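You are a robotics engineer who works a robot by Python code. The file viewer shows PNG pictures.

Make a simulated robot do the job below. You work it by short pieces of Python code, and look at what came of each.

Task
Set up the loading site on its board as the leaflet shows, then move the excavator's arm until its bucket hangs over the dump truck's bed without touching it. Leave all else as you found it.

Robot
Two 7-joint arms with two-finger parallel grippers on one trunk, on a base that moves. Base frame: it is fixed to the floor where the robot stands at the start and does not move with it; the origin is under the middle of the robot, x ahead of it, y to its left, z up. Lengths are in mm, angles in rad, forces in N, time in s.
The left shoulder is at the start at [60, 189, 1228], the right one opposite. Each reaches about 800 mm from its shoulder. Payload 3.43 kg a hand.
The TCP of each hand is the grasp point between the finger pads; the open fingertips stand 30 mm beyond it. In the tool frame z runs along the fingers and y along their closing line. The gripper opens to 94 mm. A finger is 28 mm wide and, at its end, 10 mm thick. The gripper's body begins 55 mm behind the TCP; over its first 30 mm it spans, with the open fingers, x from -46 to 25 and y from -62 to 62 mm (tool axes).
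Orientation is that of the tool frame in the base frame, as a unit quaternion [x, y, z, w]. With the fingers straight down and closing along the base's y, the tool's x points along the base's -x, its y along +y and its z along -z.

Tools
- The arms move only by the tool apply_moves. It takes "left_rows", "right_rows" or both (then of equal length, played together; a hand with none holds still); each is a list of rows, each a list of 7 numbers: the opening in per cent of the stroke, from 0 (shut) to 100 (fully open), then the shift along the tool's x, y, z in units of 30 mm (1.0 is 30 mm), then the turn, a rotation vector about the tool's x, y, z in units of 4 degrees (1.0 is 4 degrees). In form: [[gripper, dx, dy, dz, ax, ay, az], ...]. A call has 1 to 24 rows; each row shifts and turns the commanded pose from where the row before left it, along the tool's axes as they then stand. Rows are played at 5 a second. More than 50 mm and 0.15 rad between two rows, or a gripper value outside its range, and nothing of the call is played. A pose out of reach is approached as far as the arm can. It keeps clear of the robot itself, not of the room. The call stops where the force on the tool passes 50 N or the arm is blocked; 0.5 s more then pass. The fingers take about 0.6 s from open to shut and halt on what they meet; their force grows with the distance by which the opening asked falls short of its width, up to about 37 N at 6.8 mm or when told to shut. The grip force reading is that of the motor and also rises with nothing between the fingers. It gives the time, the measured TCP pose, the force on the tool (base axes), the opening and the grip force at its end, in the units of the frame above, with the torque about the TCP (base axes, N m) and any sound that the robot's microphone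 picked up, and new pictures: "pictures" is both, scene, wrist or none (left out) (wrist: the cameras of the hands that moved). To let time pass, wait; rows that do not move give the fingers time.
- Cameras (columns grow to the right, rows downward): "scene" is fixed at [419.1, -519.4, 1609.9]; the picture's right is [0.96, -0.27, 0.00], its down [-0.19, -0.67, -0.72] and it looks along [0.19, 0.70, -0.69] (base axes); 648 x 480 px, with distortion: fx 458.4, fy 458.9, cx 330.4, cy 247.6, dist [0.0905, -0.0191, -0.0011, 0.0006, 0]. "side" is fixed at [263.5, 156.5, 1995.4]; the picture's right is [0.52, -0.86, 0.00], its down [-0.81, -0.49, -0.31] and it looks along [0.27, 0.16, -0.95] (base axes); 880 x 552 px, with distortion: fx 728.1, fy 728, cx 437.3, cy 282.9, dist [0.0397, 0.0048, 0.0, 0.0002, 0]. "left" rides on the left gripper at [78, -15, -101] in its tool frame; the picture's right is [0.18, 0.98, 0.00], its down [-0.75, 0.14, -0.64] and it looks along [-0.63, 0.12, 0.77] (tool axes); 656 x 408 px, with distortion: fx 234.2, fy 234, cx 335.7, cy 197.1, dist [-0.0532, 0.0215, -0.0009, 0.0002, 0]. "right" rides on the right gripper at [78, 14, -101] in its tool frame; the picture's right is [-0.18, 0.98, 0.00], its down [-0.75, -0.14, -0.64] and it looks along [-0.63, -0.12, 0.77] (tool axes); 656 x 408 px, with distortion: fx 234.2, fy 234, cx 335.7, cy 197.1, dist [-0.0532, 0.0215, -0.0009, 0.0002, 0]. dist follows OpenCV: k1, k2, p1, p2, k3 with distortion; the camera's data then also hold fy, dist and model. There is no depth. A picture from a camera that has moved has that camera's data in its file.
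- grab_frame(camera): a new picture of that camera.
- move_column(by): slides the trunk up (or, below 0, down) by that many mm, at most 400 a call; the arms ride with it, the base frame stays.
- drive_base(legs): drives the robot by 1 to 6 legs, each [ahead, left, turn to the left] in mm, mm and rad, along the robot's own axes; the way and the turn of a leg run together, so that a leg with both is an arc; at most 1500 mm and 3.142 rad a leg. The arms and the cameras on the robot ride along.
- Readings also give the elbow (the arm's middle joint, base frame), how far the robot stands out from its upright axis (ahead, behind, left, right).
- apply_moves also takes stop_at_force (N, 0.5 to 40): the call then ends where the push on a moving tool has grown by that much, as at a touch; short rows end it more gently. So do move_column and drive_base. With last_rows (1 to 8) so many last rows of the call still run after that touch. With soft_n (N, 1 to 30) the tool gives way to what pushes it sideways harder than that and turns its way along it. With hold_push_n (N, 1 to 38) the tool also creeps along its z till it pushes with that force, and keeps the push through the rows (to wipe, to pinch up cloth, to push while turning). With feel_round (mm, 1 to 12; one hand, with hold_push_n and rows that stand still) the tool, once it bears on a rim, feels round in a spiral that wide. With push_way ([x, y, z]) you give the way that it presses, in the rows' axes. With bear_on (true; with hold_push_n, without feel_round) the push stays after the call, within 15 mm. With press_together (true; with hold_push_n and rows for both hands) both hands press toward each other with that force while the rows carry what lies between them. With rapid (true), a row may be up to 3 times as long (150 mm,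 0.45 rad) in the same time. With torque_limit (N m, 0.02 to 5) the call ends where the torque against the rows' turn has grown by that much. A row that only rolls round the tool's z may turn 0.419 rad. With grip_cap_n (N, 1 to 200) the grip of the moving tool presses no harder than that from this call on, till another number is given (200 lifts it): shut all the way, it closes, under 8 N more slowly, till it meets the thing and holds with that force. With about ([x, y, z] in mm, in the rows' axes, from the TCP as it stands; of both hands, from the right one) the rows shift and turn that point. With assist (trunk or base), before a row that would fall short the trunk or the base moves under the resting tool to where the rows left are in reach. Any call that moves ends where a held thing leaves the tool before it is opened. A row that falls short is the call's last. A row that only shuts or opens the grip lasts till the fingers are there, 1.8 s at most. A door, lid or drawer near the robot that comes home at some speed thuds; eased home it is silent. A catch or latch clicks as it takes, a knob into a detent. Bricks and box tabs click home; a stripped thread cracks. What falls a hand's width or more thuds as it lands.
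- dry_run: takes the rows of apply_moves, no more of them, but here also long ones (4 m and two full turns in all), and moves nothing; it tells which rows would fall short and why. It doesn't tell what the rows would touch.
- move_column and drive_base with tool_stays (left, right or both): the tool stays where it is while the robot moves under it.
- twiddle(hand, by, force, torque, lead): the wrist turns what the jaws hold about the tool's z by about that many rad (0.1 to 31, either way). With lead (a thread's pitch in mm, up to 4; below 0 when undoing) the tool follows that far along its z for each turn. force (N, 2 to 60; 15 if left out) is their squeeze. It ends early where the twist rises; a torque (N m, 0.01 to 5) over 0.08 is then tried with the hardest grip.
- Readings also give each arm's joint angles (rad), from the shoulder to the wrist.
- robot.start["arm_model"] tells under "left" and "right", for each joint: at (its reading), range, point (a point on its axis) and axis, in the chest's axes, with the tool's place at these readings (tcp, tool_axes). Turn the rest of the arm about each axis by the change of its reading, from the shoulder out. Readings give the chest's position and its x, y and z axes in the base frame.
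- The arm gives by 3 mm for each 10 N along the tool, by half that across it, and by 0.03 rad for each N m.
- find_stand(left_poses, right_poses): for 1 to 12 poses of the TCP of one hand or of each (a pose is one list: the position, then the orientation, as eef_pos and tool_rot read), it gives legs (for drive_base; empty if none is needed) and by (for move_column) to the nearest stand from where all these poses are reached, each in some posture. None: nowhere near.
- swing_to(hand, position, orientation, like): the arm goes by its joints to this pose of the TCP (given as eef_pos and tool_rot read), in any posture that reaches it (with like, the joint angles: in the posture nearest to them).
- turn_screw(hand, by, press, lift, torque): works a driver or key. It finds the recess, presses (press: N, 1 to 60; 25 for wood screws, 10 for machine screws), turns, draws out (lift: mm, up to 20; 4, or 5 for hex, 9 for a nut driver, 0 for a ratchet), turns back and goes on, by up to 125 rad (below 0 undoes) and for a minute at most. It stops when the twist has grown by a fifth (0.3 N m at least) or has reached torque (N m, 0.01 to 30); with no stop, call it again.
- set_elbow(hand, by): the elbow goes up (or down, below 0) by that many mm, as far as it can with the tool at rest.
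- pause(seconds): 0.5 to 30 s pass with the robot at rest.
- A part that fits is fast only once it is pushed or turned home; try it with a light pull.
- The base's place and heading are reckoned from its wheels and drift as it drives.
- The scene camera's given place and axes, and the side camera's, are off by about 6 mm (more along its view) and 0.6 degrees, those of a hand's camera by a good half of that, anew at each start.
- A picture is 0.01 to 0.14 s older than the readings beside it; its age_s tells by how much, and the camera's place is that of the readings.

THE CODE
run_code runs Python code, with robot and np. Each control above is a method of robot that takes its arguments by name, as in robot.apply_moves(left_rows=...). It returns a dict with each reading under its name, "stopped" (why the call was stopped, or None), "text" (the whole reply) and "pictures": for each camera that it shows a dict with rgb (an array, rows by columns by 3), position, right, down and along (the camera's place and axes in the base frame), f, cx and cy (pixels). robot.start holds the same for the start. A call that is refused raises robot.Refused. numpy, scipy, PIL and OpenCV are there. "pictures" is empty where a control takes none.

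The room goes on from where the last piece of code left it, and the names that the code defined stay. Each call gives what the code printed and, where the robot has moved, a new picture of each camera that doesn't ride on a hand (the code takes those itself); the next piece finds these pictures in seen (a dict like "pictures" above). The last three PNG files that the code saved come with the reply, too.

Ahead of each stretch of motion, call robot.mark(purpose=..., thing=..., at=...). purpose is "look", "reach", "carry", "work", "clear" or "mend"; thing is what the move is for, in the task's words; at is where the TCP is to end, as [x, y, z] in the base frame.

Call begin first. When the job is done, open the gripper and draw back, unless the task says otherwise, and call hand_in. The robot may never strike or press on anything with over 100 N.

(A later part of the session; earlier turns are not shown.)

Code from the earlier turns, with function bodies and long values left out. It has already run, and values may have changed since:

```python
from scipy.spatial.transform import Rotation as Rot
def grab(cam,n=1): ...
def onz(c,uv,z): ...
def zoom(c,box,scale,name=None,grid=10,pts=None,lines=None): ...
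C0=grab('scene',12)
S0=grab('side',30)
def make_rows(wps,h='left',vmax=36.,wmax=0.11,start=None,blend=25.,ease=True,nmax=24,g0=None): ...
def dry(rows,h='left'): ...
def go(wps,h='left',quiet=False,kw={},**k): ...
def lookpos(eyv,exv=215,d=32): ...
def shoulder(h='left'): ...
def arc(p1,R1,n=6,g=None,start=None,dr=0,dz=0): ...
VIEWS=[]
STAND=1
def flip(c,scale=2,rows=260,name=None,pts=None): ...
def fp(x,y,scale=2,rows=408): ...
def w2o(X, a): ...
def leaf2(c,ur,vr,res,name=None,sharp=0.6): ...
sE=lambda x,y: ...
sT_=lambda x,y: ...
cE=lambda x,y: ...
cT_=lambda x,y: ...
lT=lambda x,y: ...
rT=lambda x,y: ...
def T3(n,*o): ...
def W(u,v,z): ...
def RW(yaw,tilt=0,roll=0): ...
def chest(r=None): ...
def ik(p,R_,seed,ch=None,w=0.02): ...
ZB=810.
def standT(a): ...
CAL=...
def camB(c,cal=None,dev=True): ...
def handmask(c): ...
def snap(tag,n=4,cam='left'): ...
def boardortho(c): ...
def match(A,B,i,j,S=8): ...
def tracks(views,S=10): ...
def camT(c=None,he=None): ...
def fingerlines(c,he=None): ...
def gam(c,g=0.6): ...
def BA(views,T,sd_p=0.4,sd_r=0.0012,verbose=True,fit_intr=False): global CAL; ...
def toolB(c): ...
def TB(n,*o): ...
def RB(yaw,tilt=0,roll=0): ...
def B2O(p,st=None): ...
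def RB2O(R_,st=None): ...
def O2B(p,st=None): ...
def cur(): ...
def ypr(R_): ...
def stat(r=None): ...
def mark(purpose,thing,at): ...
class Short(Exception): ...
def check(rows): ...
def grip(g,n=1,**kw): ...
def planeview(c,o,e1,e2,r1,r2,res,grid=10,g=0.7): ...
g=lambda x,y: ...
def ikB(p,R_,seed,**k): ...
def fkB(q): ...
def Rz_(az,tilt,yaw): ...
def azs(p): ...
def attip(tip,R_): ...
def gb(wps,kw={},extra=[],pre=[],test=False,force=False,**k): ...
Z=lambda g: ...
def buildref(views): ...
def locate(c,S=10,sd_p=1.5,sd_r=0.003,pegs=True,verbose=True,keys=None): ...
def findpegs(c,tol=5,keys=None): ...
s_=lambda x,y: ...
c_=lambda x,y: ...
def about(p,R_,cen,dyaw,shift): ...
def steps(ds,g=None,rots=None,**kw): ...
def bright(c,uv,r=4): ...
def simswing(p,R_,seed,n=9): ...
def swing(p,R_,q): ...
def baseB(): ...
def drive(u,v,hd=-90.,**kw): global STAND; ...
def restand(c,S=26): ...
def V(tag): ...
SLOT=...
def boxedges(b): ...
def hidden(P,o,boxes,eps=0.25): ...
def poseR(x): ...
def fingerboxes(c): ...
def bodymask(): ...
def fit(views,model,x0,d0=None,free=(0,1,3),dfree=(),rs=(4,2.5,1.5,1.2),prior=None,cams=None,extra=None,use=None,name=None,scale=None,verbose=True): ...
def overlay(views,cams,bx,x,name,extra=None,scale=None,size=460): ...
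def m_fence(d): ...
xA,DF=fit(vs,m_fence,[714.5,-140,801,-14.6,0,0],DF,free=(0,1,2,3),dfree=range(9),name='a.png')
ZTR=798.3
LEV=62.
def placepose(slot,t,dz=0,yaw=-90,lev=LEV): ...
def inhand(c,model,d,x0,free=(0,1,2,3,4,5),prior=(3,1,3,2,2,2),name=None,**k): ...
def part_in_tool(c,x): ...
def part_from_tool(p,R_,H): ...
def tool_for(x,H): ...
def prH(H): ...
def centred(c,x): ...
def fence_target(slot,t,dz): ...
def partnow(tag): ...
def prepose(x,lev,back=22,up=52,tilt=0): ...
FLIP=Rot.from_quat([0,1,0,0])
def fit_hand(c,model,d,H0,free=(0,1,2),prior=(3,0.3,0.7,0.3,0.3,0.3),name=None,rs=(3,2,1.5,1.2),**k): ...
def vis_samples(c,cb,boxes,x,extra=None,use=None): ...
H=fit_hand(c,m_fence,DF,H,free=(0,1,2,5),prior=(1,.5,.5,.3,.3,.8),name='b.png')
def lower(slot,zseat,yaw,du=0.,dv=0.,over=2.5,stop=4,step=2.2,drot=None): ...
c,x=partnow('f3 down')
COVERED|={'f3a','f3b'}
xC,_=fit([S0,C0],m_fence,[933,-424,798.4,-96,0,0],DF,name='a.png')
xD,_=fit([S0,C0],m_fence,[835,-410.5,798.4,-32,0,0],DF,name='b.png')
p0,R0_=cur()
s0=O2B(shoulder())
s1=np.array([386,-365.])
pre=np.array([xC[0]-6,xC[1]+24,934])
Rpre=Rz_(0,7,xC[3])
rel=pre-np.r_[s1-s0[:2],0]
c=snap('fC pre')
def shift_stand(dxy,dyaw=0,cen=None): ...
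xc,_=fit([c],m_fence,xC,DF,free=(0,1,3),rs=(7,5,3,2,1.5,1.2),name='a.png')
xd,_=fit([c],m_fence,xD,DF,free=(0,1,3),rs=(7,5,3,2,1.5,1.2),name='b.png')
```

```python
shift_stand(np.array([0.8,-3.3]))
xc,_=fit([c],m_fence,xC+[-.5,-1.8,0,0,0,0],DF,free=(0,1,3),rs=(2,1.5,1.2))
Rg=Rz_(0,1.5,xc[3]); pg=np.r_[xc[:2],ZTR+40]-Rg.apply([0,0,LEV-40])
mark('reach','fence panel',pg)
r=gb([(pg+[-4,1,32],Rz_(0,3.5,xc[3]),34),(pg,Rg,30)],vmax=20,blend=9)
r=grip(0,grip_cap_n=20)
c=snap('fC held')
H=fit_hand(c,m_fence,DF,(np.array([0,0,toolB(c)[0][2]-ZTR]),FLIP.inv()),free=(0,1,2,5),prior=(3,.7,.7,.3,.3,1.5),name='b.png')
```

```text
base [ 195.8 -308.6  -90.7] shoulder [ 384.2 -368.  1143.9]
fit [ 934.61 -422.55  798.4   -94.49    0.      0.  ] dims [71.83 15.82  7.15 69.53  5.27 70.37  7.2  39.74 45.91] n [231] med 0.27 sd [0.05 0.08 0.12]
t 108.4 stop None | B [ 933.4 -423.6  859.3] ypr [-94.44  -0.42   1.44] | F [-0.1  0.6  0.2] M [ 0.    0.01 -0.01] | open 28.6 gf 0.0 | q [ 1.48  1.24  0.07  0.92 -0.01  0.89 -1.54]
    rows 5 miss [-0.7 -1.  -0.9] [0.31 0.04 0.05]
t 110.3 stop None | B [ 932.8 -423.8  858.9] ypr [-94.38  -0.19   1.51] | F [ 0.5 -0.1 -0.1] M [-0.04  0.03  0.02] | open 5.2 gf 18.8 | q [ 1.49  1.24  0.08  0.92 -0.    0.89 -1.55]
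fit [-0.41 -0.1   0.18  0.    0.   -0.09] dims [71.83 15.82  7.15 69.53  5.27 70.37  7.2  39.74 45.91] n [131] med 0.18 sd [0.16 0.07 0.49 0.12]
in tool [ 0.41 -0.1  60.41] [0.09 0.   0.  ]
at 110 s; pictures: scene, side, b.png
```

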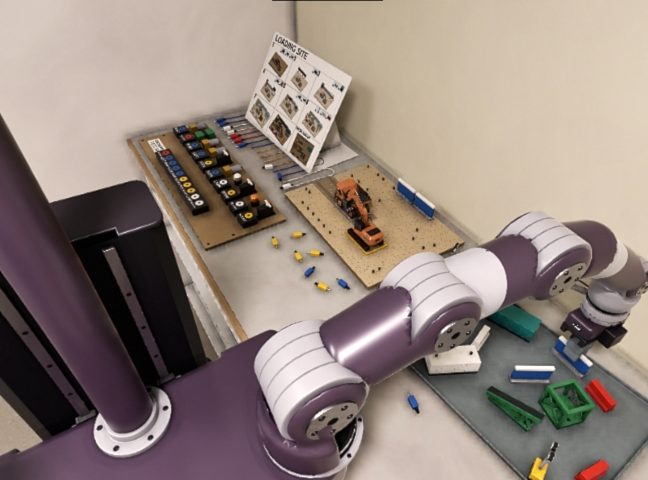

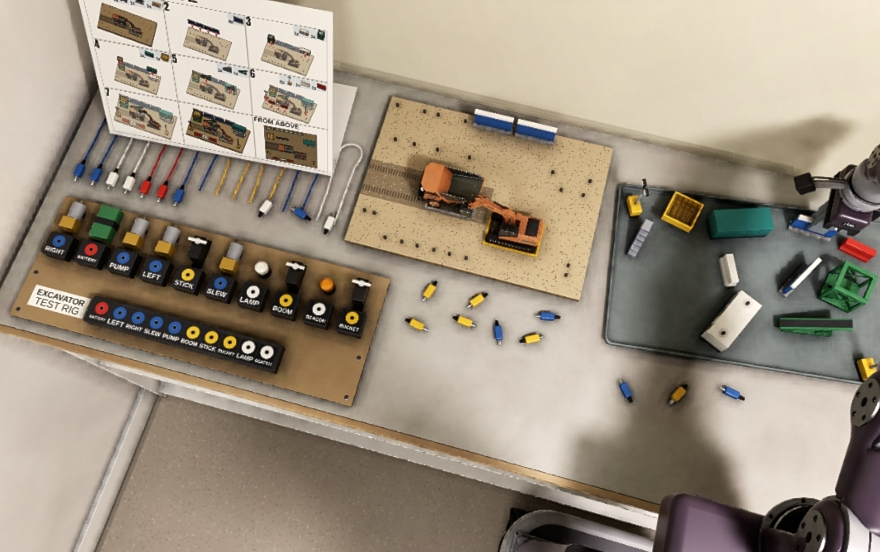

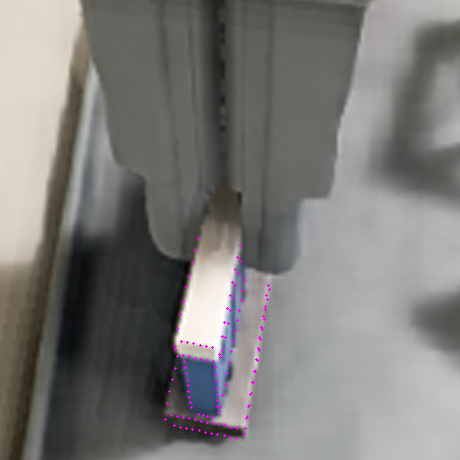

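```python
def carry_drive(wps,final,Rf,s1,**k):
    """bring the hand to where, after the drive to shoulder place s1, it is at final"""
    s0=O2B(shoulder()); b=baseB(); Q=Rot.from_euler('z',np.radians(b[2]+90))
    rel=np.r_[s0[:2],0]+Q.apply(np.asarray(final,float)-np.r_[s1,0]); print('before the drive at',rel.round(1))
    r=gb(list(wps)+[(rel,Q*Rf)+((k.pop('g'),) if 'g' in k else ())],**{**dict(vmax=30,blend=14),**k})
    return drive(s1[0]-190,s1[1]+58.5)
p0,R0_=cur(); ph,Rh=tool_for(fence_target('f2',8,13),H)
mark('carry','fence panel',ph-[0,0,13])
r=carry_drive([(p0+[0,0,35],Rz_(0,3,-94))],[948,232,952],Rh,np.array([386,195.]))
c=snap('f2 high'); restand(c); locate(c); flip(c,2.2,260,'a.png');
```

```text
before the drive at [ 948.2 -338.6  952. ]
t 111.9 stop None | B [ 949.9 -338.8  953.1] ypr [-9.05e+01 -5.00e-02  7.88e+00] | F [ 0.3  0.5 -0.2] M [0.01 0.01 0.01] | open 5.2 gf 18.6 | q [ 1.64  1.01  0.08  1.03  0.01  0.88 -1.65]
    rows 6 miss [ 1.6 -0.2  1.1] [0.06 0.2  0.16]
t 115.5 stop stopped in leg 1: the held thing left the tool; the commanded pose is now the measured one | B [951.3  84.6 952.8] ypr [-90.11   0.12   7.77] | F [0.6 0.7 0.1] M [-0.03  0.02 -0.03] | open 0.0 gf 29.1 | q [ 1.64  1.01  0.08  1.03  0.01  0.88 -1.65]
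    ['stopped in leg 1: the held thing left the tool; the commanded pose is now the measured one']
base [193.9 109.2 -90.4] shoulder [ 386.2   49.8 1144.1] stand 4
restand 100 inl 98 shift [1. 0.] -0.31
restand 115 inl 113 shift [-0. -0.] -0.0
base [193.1 105.5 -90.1] shoulder [ 385.7   47.2 1144.1]
locate f2 high patches 112 pegs 5 med 0.05 inl 112 dev [-0.77  0.04  0.1 ] [-0.01 -0.17  0.01] -> tool [950.18  85.1  952.99] [-89.79   0.13   7.94]
at 115 s; pictures: scene, side, a.png
```

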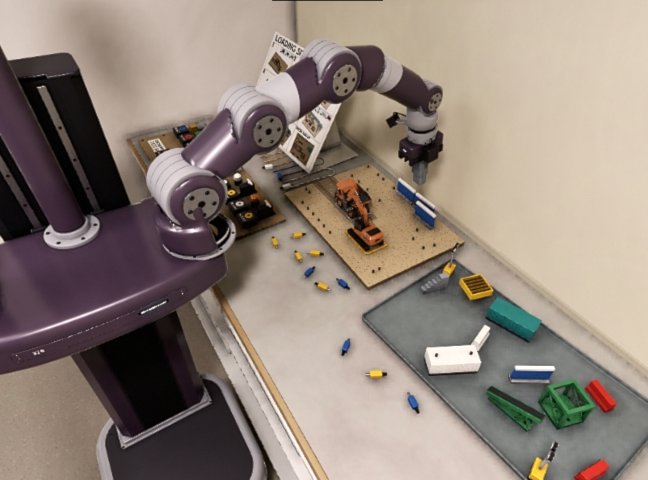

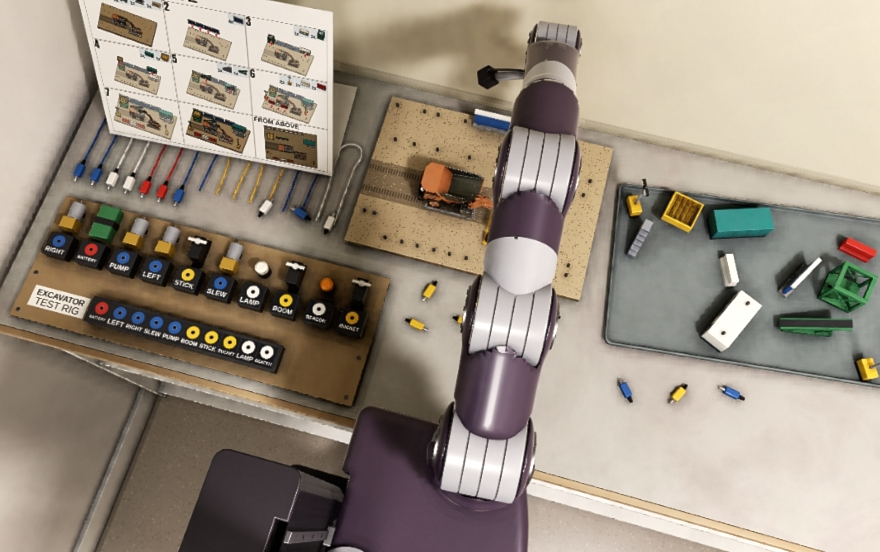

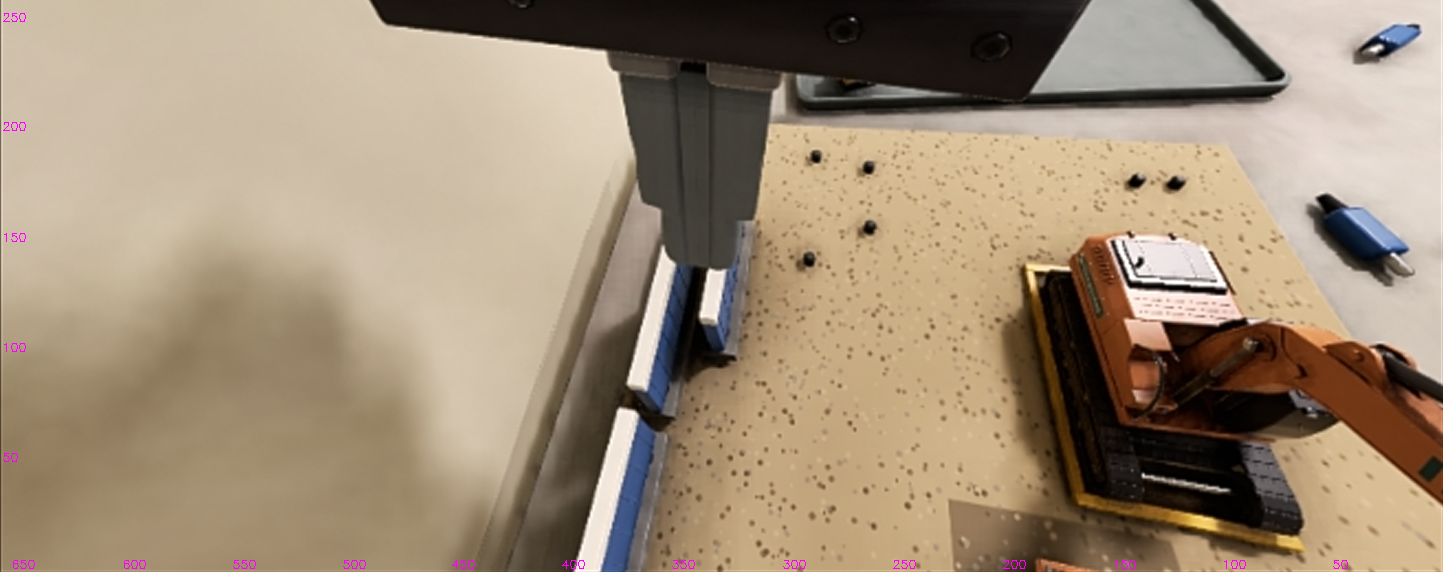

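```python
print(r['text'])
C2=grab('scene',8); C2['fixed']='scene'; S2=grab('side',4); S2['fixed']='side'
print(onz(camB(c),fp(708,320,2.2,260),856).round(1),onz(camB(c),fp(718,268,2.2,260),856).round(1))
xF,_=fit([c,C2],m_fence,[962,58,810,-90,0,0],DF,free=(0,1,2,3),rs=(6,4,2.5,1.5,1.2),prior=[8,8,1,8,1,1],name='a.png')
x4,_=fit([c],m_fence,np.r_[SLOT['f4'],ZB,-90,0,0],DF,free=(0,1,2,3,5),prior=[1,.7,1,1,.3,5],rs=(3,2,1.5,1.2),name='b.png')
x3,_=fit([c,C2],m_fence,np.r_[SLOT['f3'],ZB,-90,0,0],DF,free=(0,1,2,3,5),prior=[1,.7,1,1,.3,5],rs=(3,2,1.5,1.2))
zoom(gam(C2),(385,165,505,305),7,'c.png',grid=10);
```

```text
t: 115.5
left_eef_pos: [897.9, 361.3, 959.1]
left_tool_rot: [0.596, 0.8, 0.055, 0.042]
left_contact_force: [0.4, 0.9, 0.1]
left_moment: [-0.03, 0.01, -0.03]
left_opening: 0.0
left_grip_force: 29.1
left_joint angles: [1.642, 1.012, 0.077, 1.035, 0.012, 0.88, -1.646]
left_elbow: [638.5, 261.5, 1273.5]
right_eef_pos: [2.6, -211.9, 938.9]
right_tool_rot: [0.599, 0.801, -0.001, 0.0]
right_contact_force: [-0.1, -0.4, 0.1]
right_moment: [-0.03, 0.02, 0.02]
right_opening: 94.3
right_grip_force: 0.1
right_joint angles: [0.284, 0.024, 0.822, 1.957, 0.002, 0.34, -0.288]
right_elbow: [2.7, -89.7, 1386.5]
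trunk travel left (down, up): [-721.0, 269.0]
robot x, y, heading: [166.2, 165.7, -1.285]
stands out: [365.0, 261.0, 798.0, 324.0]
chest position: [168.1, 166.9, 1149.1]
chest axes: [[0.2823, -0.9593, 0.0016], [0.9593, 0.2823, -0.0018], [0.0013, 0.0021, 1.0]]
stopped in leg 1: the held thing left the tool; the commanded pose is now the measured one
[962.8  88.9 856. ] [962.8  66.1 856. ]
fit [963.94  54.75 809.98 -88.69   0.     0.  ] dims [71.83 15.82  7.15 69.53  5.27 70.37  7.2  39.74 45.91] n [125, 66] med 0.26 sd [0.16 0.22 0.34 0.32]
fit [ 9.8758e+02  8.0930e+01  8.0408e+02 -8.9490e+01  0.0000e+00 -5.6000e-01] dims [71.83 15.82  7.15 69.53  5.27 70.37  7.2  39.74 45.91] n [183] med 0.19 sd [0.63 0.56 2.65 0.17 0.34]
fit [ 9.8621e+02  1.6058e+02  8.1016e+02 -8.9990e+01  0.0000e+00 -1.3000e-01] dims [71.83 15.82  7.15 69.53  5.27 70.37  7.2  39.74 45.91] n [122, 68] med 0.14 sd [0.13 0.11 0.35 0.21 0.19]
at 115 s; pictures: a.png, b.png, c.png
```

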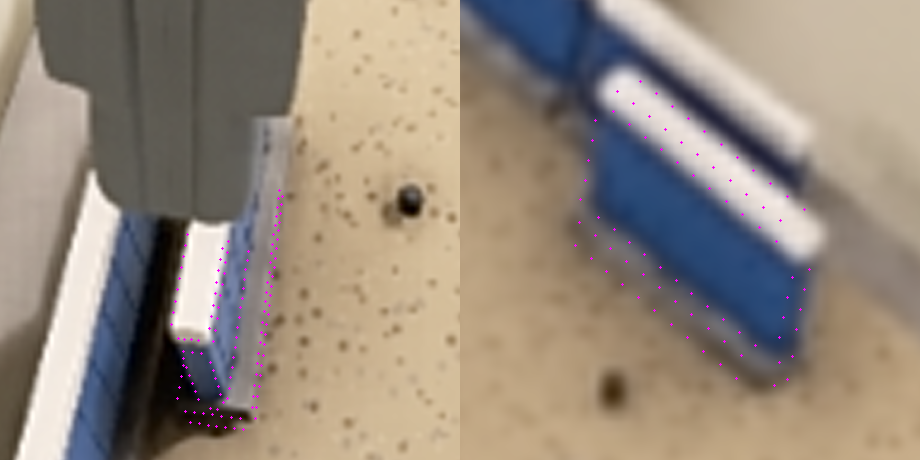

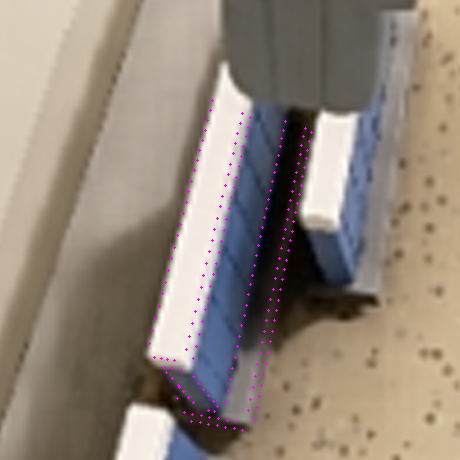

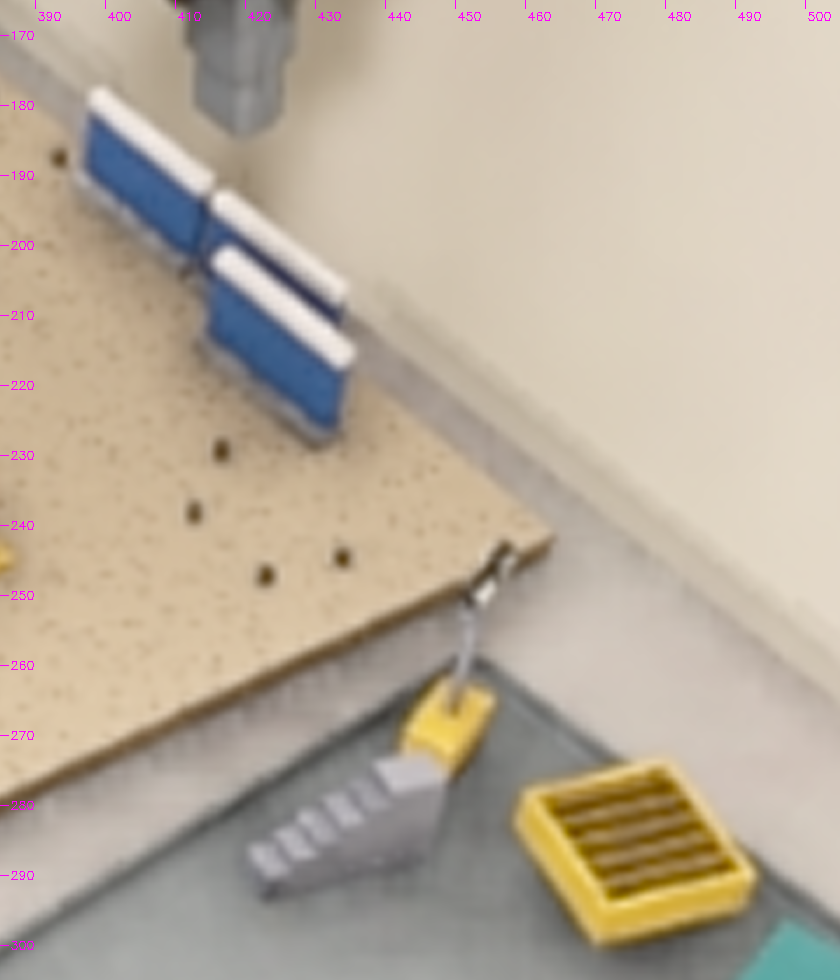

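```python
xF[0]=963.3
Rg=RB(xF[3]+90,28); tip=np.array([xF[0]+1,xF[1],826.5]); pg=attip(tip,Rg)
pre=pg-Rg.apply([0,0,40])+[0,0,16]
p0,R0_=cur()
w=[(np.array([930,68,935]),Rz_(0,19,-45),80),(pre,Rg,100)]
Rp=RB(0,28); pp=attip([987,316.75,826.5],Rp)
gb(w+[(pg,Rg),(pg+[0,0,25],Rg),(pg+[-15,60,32],Rg),(pp+[-15,-60,32],Rp),(pp+[0,0,15],Rp),(pp+[0,0,-3],Rp)],test=True,vmax=45,wmax=0.14,blend=5)
print(ikB(pp,Rp,[2,1.3,0,1,1,0.4,-1]))
```

```text
20 rows: every row is in reach
(array([ 2.0736633 ,  1.44229587, -0.08660715,  0.83222612,  0.44010123,
        0.55750895, -0.8318816 ]), np.float64(0.00042712849199301017))
at 115 s; pictures: scene, side
```

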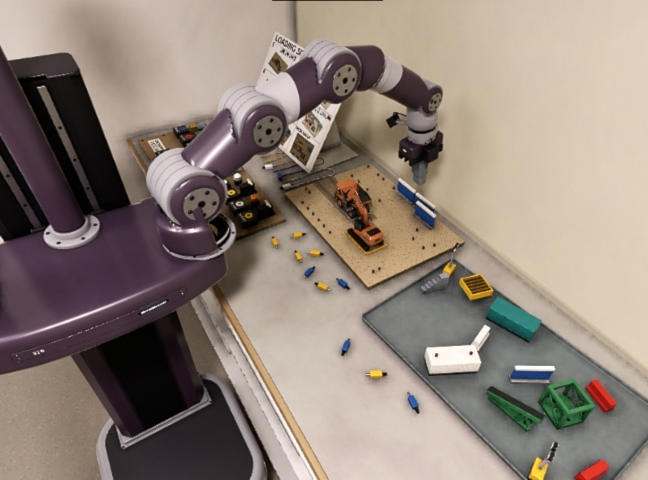

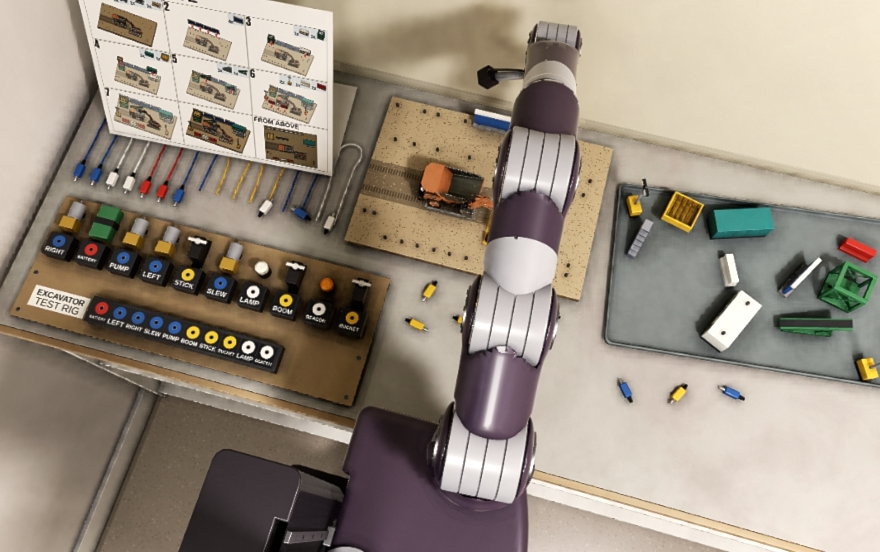

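```python
mark('mend','fence panel',pg)
r=gb(w,vmax=25,wmax=0.13,blend=10)
c=snap('fF pre'); locate(c); flip(c,2.2,260,'a.png')
xF,_=fit([c,C2],m_fence,xF,DF,free=(0,1,3),rs=(3,2.5,1.5,1.2),name='b.png')
```

```text
t 118.6 stop None | B [931.7  53.  904.6] ypr [ 1.35 28.01  0.21] | F [-0.5  0.2 -0.3] M [-0.    0.02  0.  ] | open 92.0 gf 0.0 | q [ 1.58  0.8   0.33  1.42 -0.09  0.1   0.1 ]
    rows 14 miss [ 0.3 -1.   0.2] [ 0.19 -0.01  0.14]
locate fF pre patches 121 pegs 9 med 0.07 inl 124 dev [ 0.1  -1.11 -0.13] [ 0.07 -0.08 -0.02] -> tool [931.9  51.9 904.6] [ 1.29 28.09  0.28]
fit [964.08  53.27 809.98 -89.6    0.     0.  ] dims [71.83 15.82  7.15 69.53  5.27 70.37  7.2  39.74 45.91] n [229, 70] med 0.25 sd [0.07 0.08 0.19]
at 119 s; pictures: scene, side, a.png, b.png
```

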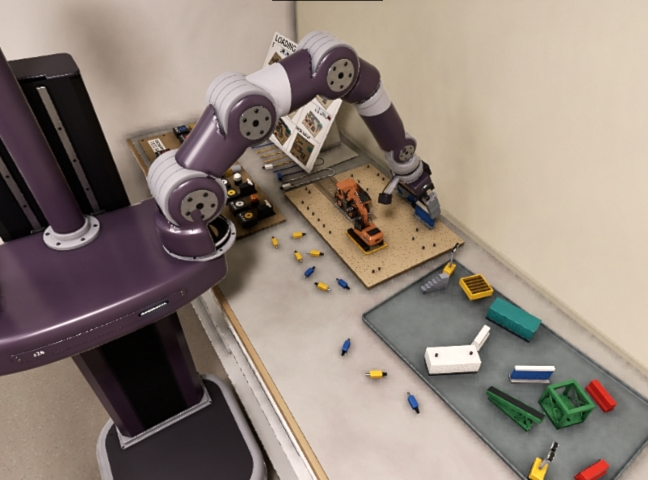

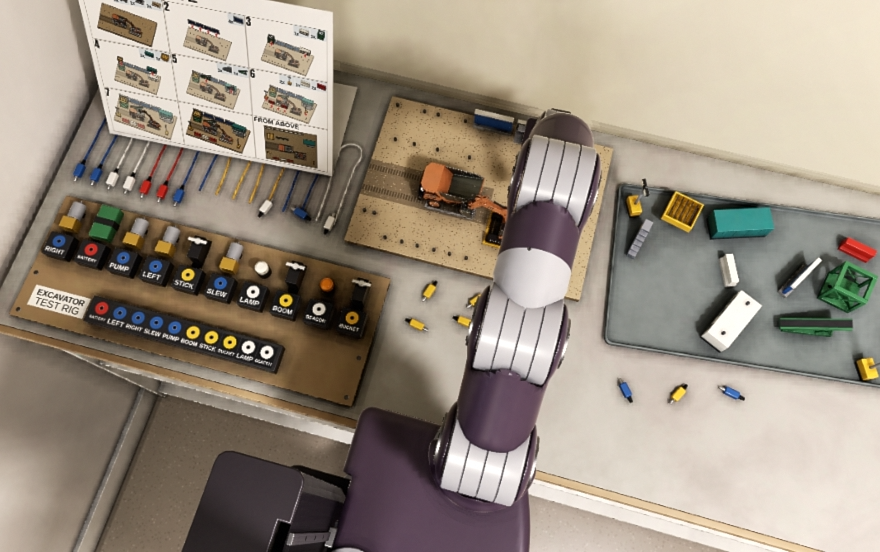

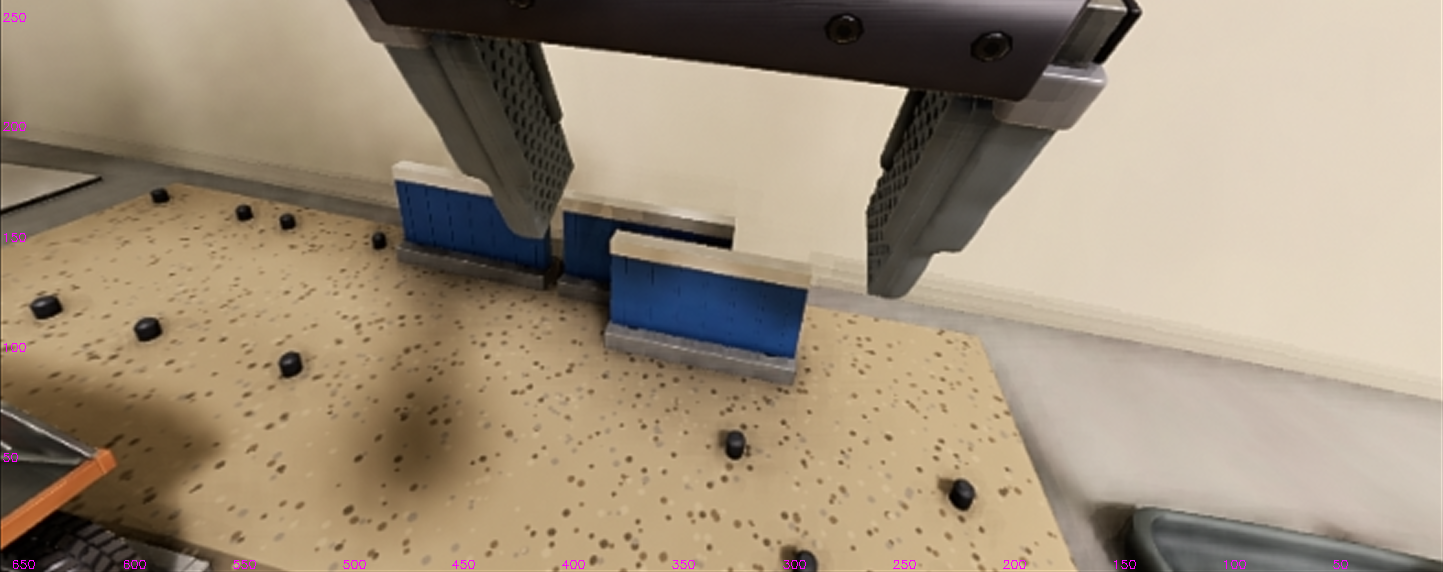

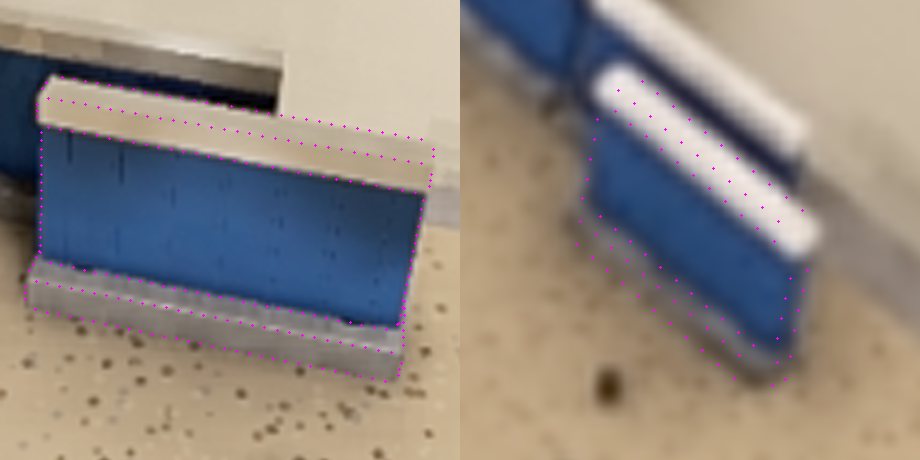

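```python
xF,DF=fit([c,V('f2 high')],m_fence,xF,DF,free=(0,1,3),dfree=(0,2,3,5,7,8),rs=(2,1.5,1.2))
Rg=RB(xF[3]+90,28); tip=np.array([xF[0]+0.5,xF[1],827]); pg=attip(tip,Rg)
mark('mend','fence panel',pg)
r=gb([(pg-Rg.apply([0,0,22])+[0,0,4],Rg,96),(pg,Rg,92)],vmax=16,blend=8,kw=dict(stop_at_force=5))
r=grip(0,grip_cap_n=28)
c=snap('fF held'); locate(c)
xh,_=fit([c],m_fence,xF,DF,free=(0,1,3),rs=(3,2,1.5,1.2),name='b.png'); H=part_in_tool(c,xh); print(H[0].round(2))
```

```text
fit [963.68  53.33 809.98 -89.66   0.     0.  ] dims [71.37 15.82  7.55 70.12  5.27 70.14  7.2  40.37 46.09] n [230, 123] med 0.17 sd [0.08 0.05 0.14 0.24 0.14 0.12 0.21 0.09 0.09]
t 121.3 stop None | B [950.2  53.9 852.9] ypr [ 0.52 27.86 -0.47] | F [-0.4  0.3 -0.1] M [ 0.03 -0.01 -0.03] | open 87.1 gf 0.0 | q [ 1.59  0.97  0.33  1.26  0.15  0.1  -0.16]
    rows 5 miss [ 0.1  0.7 -0.6] [-0.42  0.14 -0.04]
t 122.4 stop None | B [949.5  52.7 854.9] ypr [ 0.54 28.12 -0.26] | F [0.3 0.6 3.2] M [-0.09 -0.03 -0.01] | open 70.6 gf 24.7 | q [ 1.59  0.97  0.32  1.27  0.12  0.09 -0.13]
locate fF held patches 93 pegs 8 med 0.1 inl 96 dev [ 0.17  0.25 -0.51] [ 0.01  0.   -0.02] -> tool [949.68  52.92 854.35] [ 0.52 28.12 -0.25]
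fit [965.57  52.78 809.98 -89.14   0.     0.  ] dims [71.37 15.82  7.55 70.12  5.27 70.14  7.2  40.37 46.09] n [200] med 0.24 sd [0.07 0.1  0.19]
[ 6.9  -0.09 46.62]
at 122 s; pictures: scene, side, b.png
```

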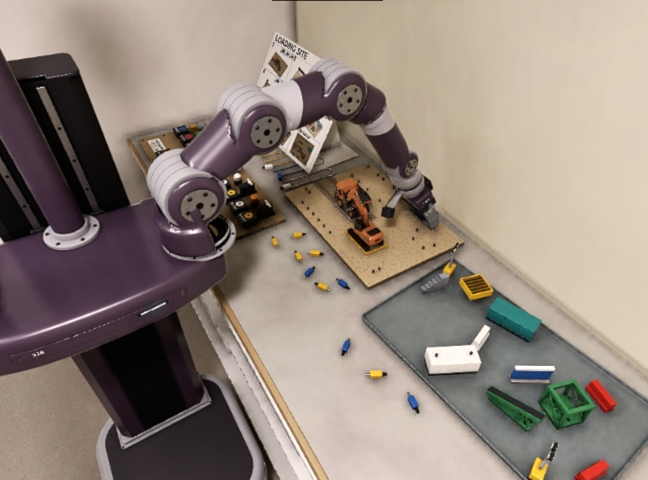

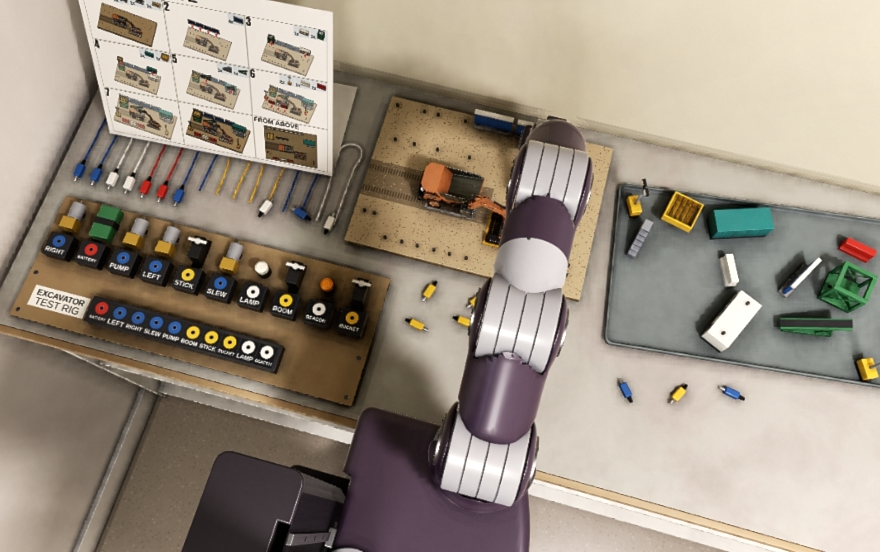

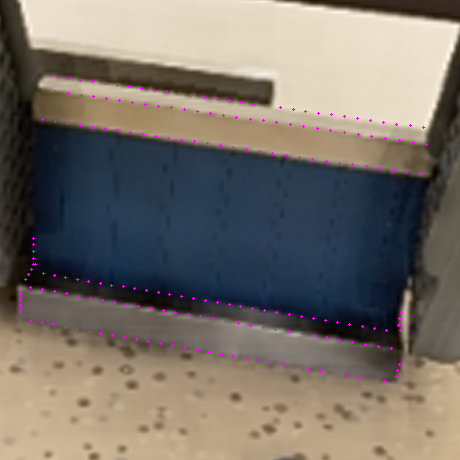

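```python
p0,R0_=cur(); ph,Rh=tool_for(fence_target('f1',0,13),H); print(ph,ypr(Rh))
mark('mend','fence panel',ph-[0,0,13])
w=[(p0+[-1,0,50],R0_),(p0+[8,55,60],R0_),(np.array([962,255,912]),Rh),(ph+[-4,-3,28],Rh),(ph,Rh)]
r=gb(w,vmax=28,wmax=0.13,blend=14)
c,x=partnow('f1 hover'); flip(c,2.2,260,'a.png')
H=fit_hand(c,m_fence,DF,H,free=(0,1,2,3,5),prior=(.5,1,1,1,.3,2),name='b.png'); print(part_from_tool(*toolB(c),H).round(2))
```

```text
[970.11400959 317.13285872 867.36844072] [-0.34 28.12 -0.25]
t 125.6 stop None | B [971.4 317.5 865.4] ypr [-0.95 27.88  0.12] | F [ 0.3 -0.3 -0.8] M [-0.02 -0.02 -0.02] | open 70.5 gf 24.9 | q [ 2.08  1.34  0.12  0.67  0.42  0.62 -0.82]
    rows 14 miss [ 1.3  0.4 -1.9] [ 0.33  0.23 -0.44]
locate f1 hover patches 42 pegs 2 med 0.1 inl 42 dev [-0.27  0.42 -0.43] [-0.   -0.09  0.07] -> tool [971.21 318.07 865.21] [-0.88 27.98  0.12]
   part [ 9.8699e+02  3.1784e+02  8.2081e+02 -9.0360e+01  3.3000e-01 -1.4000e-01]
fit [-0.11 -0.18  0.04  0.12  0.    0.35] dims [71.37 15.82  7.55 70.12  5.27 70.14  7.2  40.37 46.09] n [202] med 0.23 sd [0.1  0.22 0.2  0.16 0.37]
in tool [7.04e+00 2.00e-02 4.65e+01] [21.46 22.02 87.56]
[ 9.8681e+02  3.1796e+02  8.2085e+02 -9.0240e+01  3.3000e-01  2.1000e-01]
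at 126 s; pictures: scene, side, a.png, b.png
```

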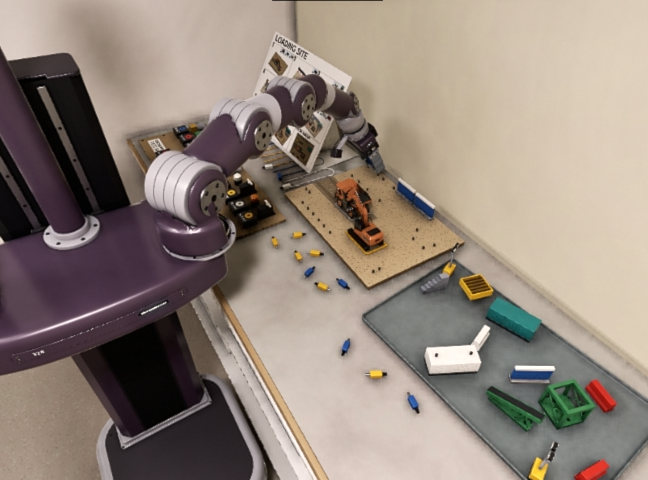

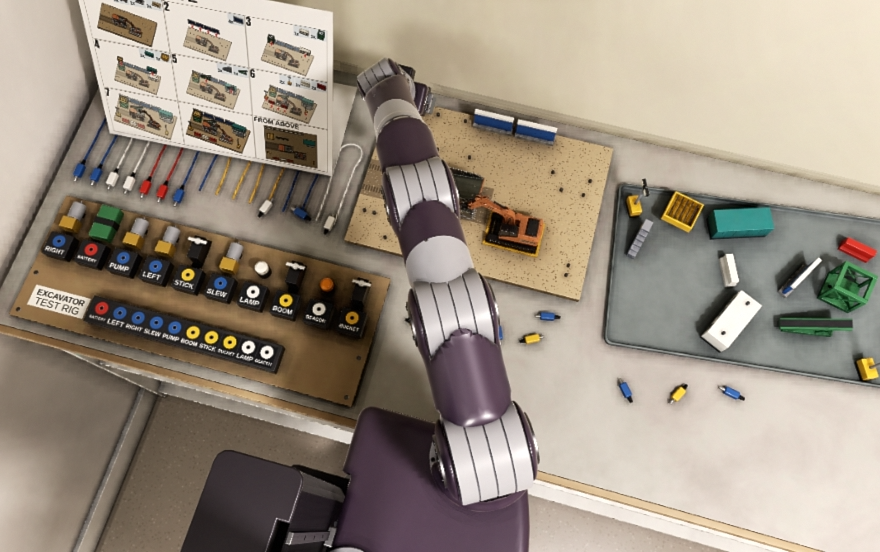

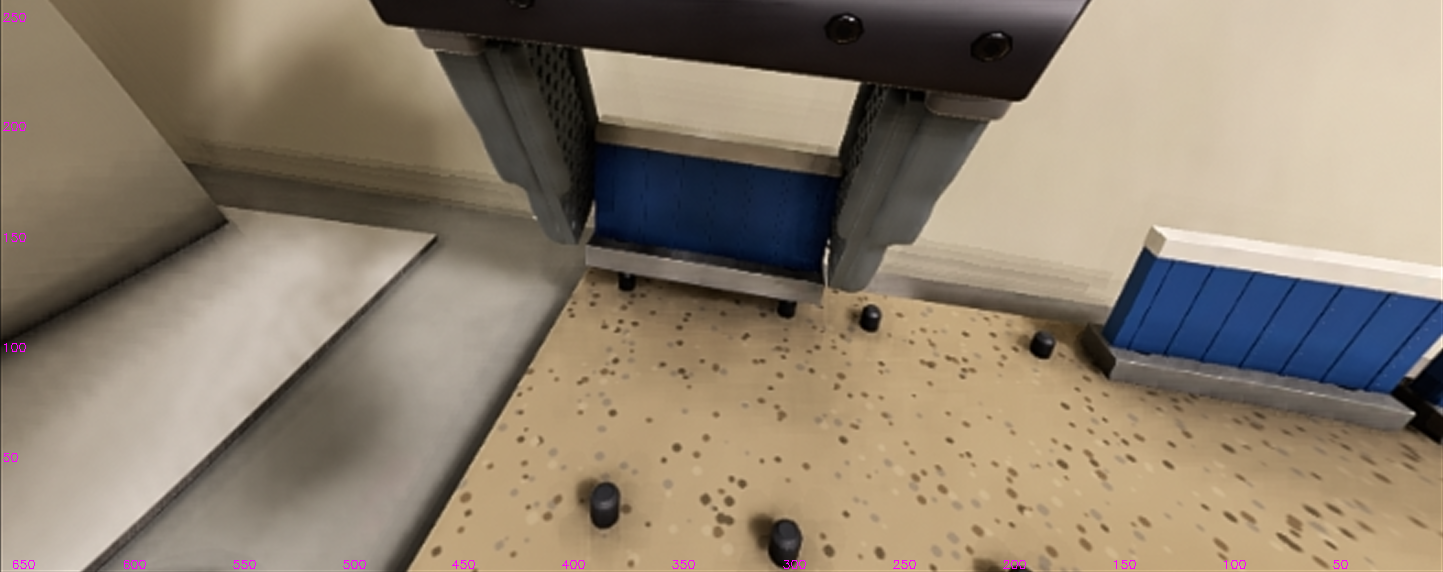

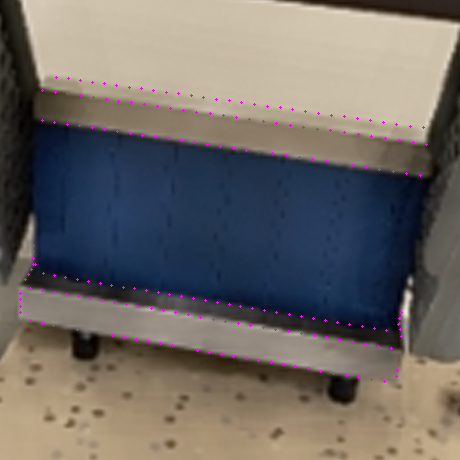

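```python
r=lower('f1',ZB,-90,over=2)
c,x=partnow('f1 down')
if x[2]<ZB+2.2:
    mark('clear','fence panel',cur()[0])
    r=steps([[0,0,-0.3],[0,0,0]],g=[0,90])
    c=snap('f1 rel'); locate(c)
    x1,_=fit([c],m_fence,np.r_[SLOT['f1'],ZB,-90,0,0],DF,free=(0,1,2,3,5),prior=[1,.7,2,1,.3,3],rs=(3,2,1.5,1.2),name='b.png')
else: overlay([c],[camB(c)],m_fence(DF),x,'b.png')
```

```text
corr [-0.81 -1.27  0.  ] 0.24 down 12.8
t 127.1 stop None | B [971.  317.6 854.5] ypr [-0.36 28.09 -0.44] | F [ 2.3 -0.8  1.7] M [-0.14 -0.15 -0.03] | open 70.5 gf 25.4 | q [ 2.08  1.36  0.13  0.65  0.43  0.61 -0.83]
locate f1 down patches 45 pegs 2 med 0.14 inl 42 dev [-0.21 -1.08 -0.24] [-0.02 -0.06  0.09] -> tool [970.81 316.74 854.33] [-0.26 28.15 -0.47]
   part [ 9.8654e+02  3.1631e+02  8.1001e+02 -8.9900e+01 -1.9000e-01  3.9000e-01]
t 128.0 stop None | B [969.4 317.3 851.6] ypr [-0.38 27.53 -0.37] | F [-0.2 -0.1  0.5] M [-0.01 -0.01 -0.01] | open 84.4 gf 0.1 | q [ 2.08  1.37  0.12  0.65  0.42  0.61 -0.81]
locate f1 rel patches 41 pegs 2 med 0.14 inl 40 dev [ 0.45 -0.52  0.54] [ 0.1  -0.09  0.07] -> tool [969.92 317.05 852.39] [-0.36 27.62 -0.26]
fit [ 9.8687e+02  3.1662e+02  8.0972e+02 -8.9630e+01  0.0000e+00  3.7000e-01] dims [71.37 15.82  7.55 70.12  5.27 70.14  7.2  40.37 46.09] n [250] med 0.21 sd [0.14 0.04 0.09 0.23 0.26]
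at 128 s; pictures: scene, side, b.png
```

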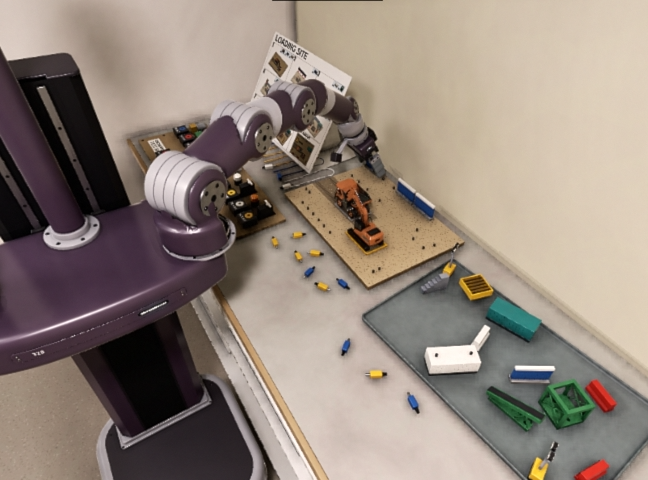

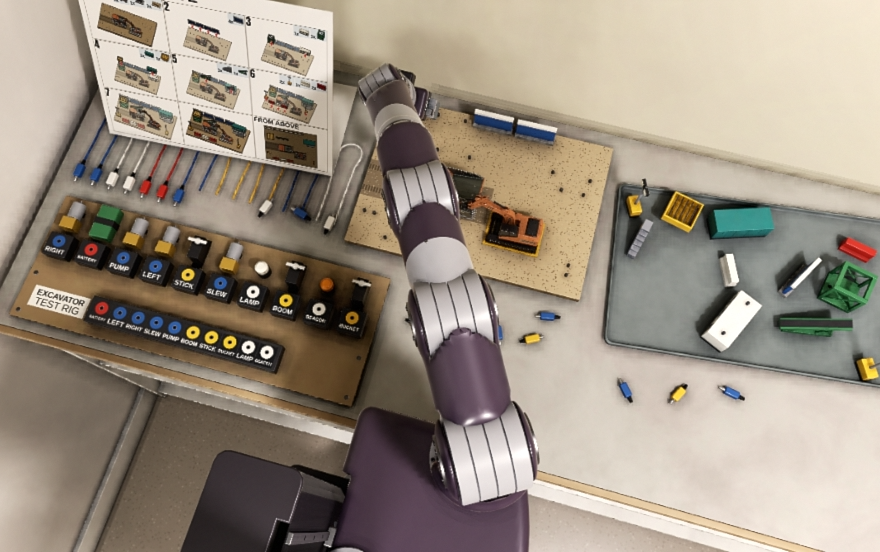

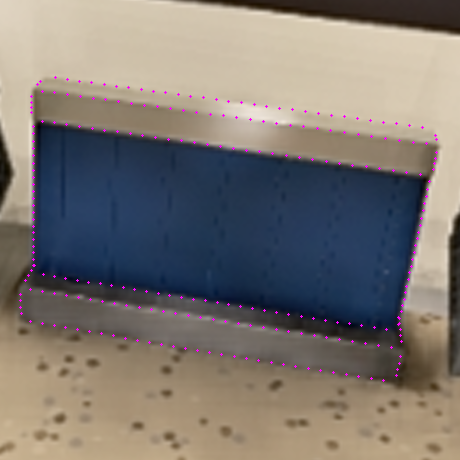

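```python
COVERED|={'f1a','f1b'}
LEV=48.
p0,R0_=cur(); xD=np.array([838.2,-407.2,798.4,-31.5,0,0]); pre,pg,Rg=prepose(xD,LEV,22,72)
mark('reach','fence panel',pg)
r=carry_drive([(p0+R0_.apply([0,0,-30])+[0,0,14],R0_,90),(np.array([945,250,935]),RB(0,22),80),(np.array([930,30,945]),RB(-12,10),60),(np.array([870,-130,940]),RB(-26,3),45)],pre,Rg,np.array([386,-135.]),g=40,vmax=42,blend=18)
c=snap('fD pre'); flip(c,2.2,260,'a.png')
xd,_=fit([c],m_fence,xD,DF,free=(0,1,3),rs=(7,5,3,2,1.5,1.2),name='b.png')
```

```text
before the drive at [ 817.3 -214.   918.4]
t 132.2 stop None | B [ 814.8 -213.9  917.7] ypr [-31.61  -0.06   0.36] | F [-0.5  1.  -0.3] M [-0.02 -0.01 -0.03] | open 38.3 gf 0.1 | q [ 1.03  0.87  0.28  1.17 -0.01  0.83 -0.  ]
    rows 16 miss [-2.5  0.1 -0.7] [ 0.34 -0.13 -0.05]
t 134.1 stop None | B [ 819.1 -396.5  917.7] ypr [-31.69  -0.05   0.29] | F [-0.  -0.5 -0.5] M [ 0.02 -0.03 -0.03] | open 38.3 gf 0.0 | q [ 1.03  0.87  0.28  1.17 -0.    0.83 -0.01]
base [193.7 -77.3 -90.2] shoulder [ 386.2 -137.7 1144.4] stand 5
fit [ 836.27 -408.9   798.4   -31.53    0.      0.  ] dims [71.37 15.82  7.55 70.12  5.27 70.14  7.2  40.37 46.09] n [264] med 0.19 sd [0.07 0.05 0.08]
at 134 s; pictures: scene, side, a.png, b.png
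```

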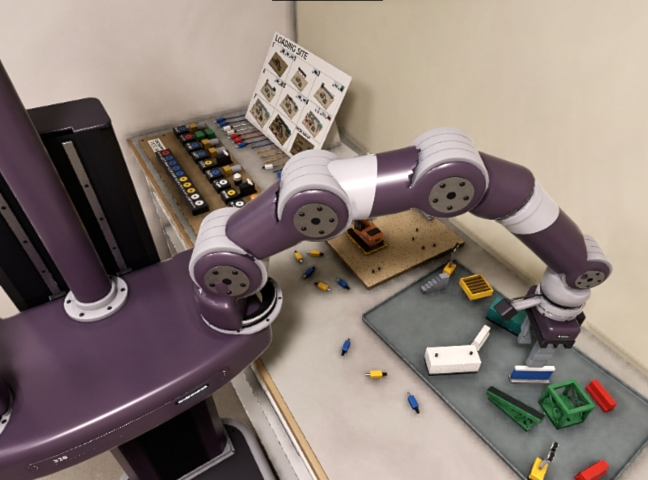

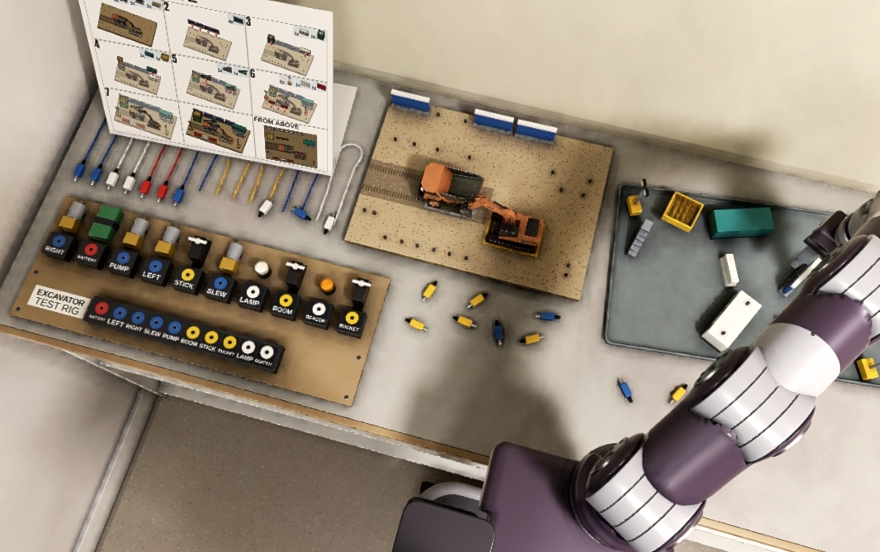

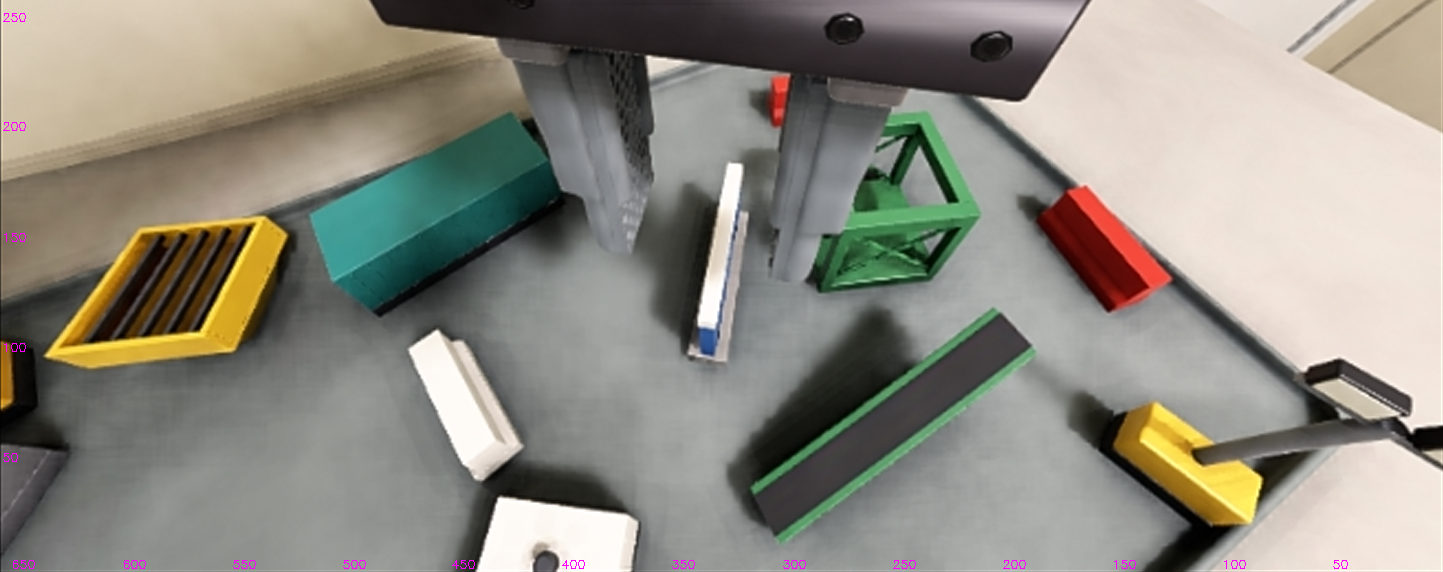

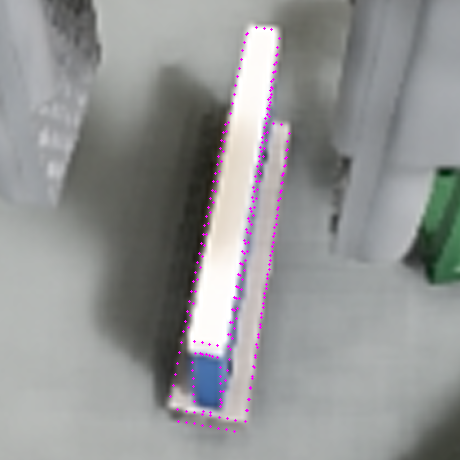

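```python
import inspect
print(stat())
print(xd,LEV,DF)
print(prepose(xd,LEV))
```

```text
t 134.1 stop None | B [ 819.1 -396.5  917.7] ypr [-31.69  -0.05   0.29] | F [-0.  -0.5 -0.5] M [ 0.02 -0.03 -0.03] | open 38.3 gf 0.0 | q [ 1.03  0.87  0.28  1.17 -0.    0.83 -0.01]
(array([ 819.05398787, -396.49804455,  917.73612115]), Rotation.from_matrix(array([[-8.50919937e-01,  5.25292083e-01,  1.86788984e-03],
                            [ 5.25294587e-01,  8.50906963e-01,  4.78924826e-03],
                            [ 9.26353720e-04,  5.05645925e-03, -9.99986787e-01]])))
[ 836.26525482 -408.89627347  798.4         -31.52911882    0.
    0.        ] 48.0 [71.36978151 15.82205301  7.5464363  70.11705336  5.26746554 70.14487873
  7.20056473 40.36525672 46.09081226]
(array([ 817.51301559, -397.39177332,  898.4       ]), array([ 836.26525482, -408.89627347,  846.4       ]), Rotation.from_matrix(array([[-0.85237451,  0.52293183,  0.        ],
                            [ 0.52293183,  0.85237451,  0.        ],
                            [ 0.        ,  0.        , -1.        ]])))
at 134 s; pictures: none, as the robot has not moved
```

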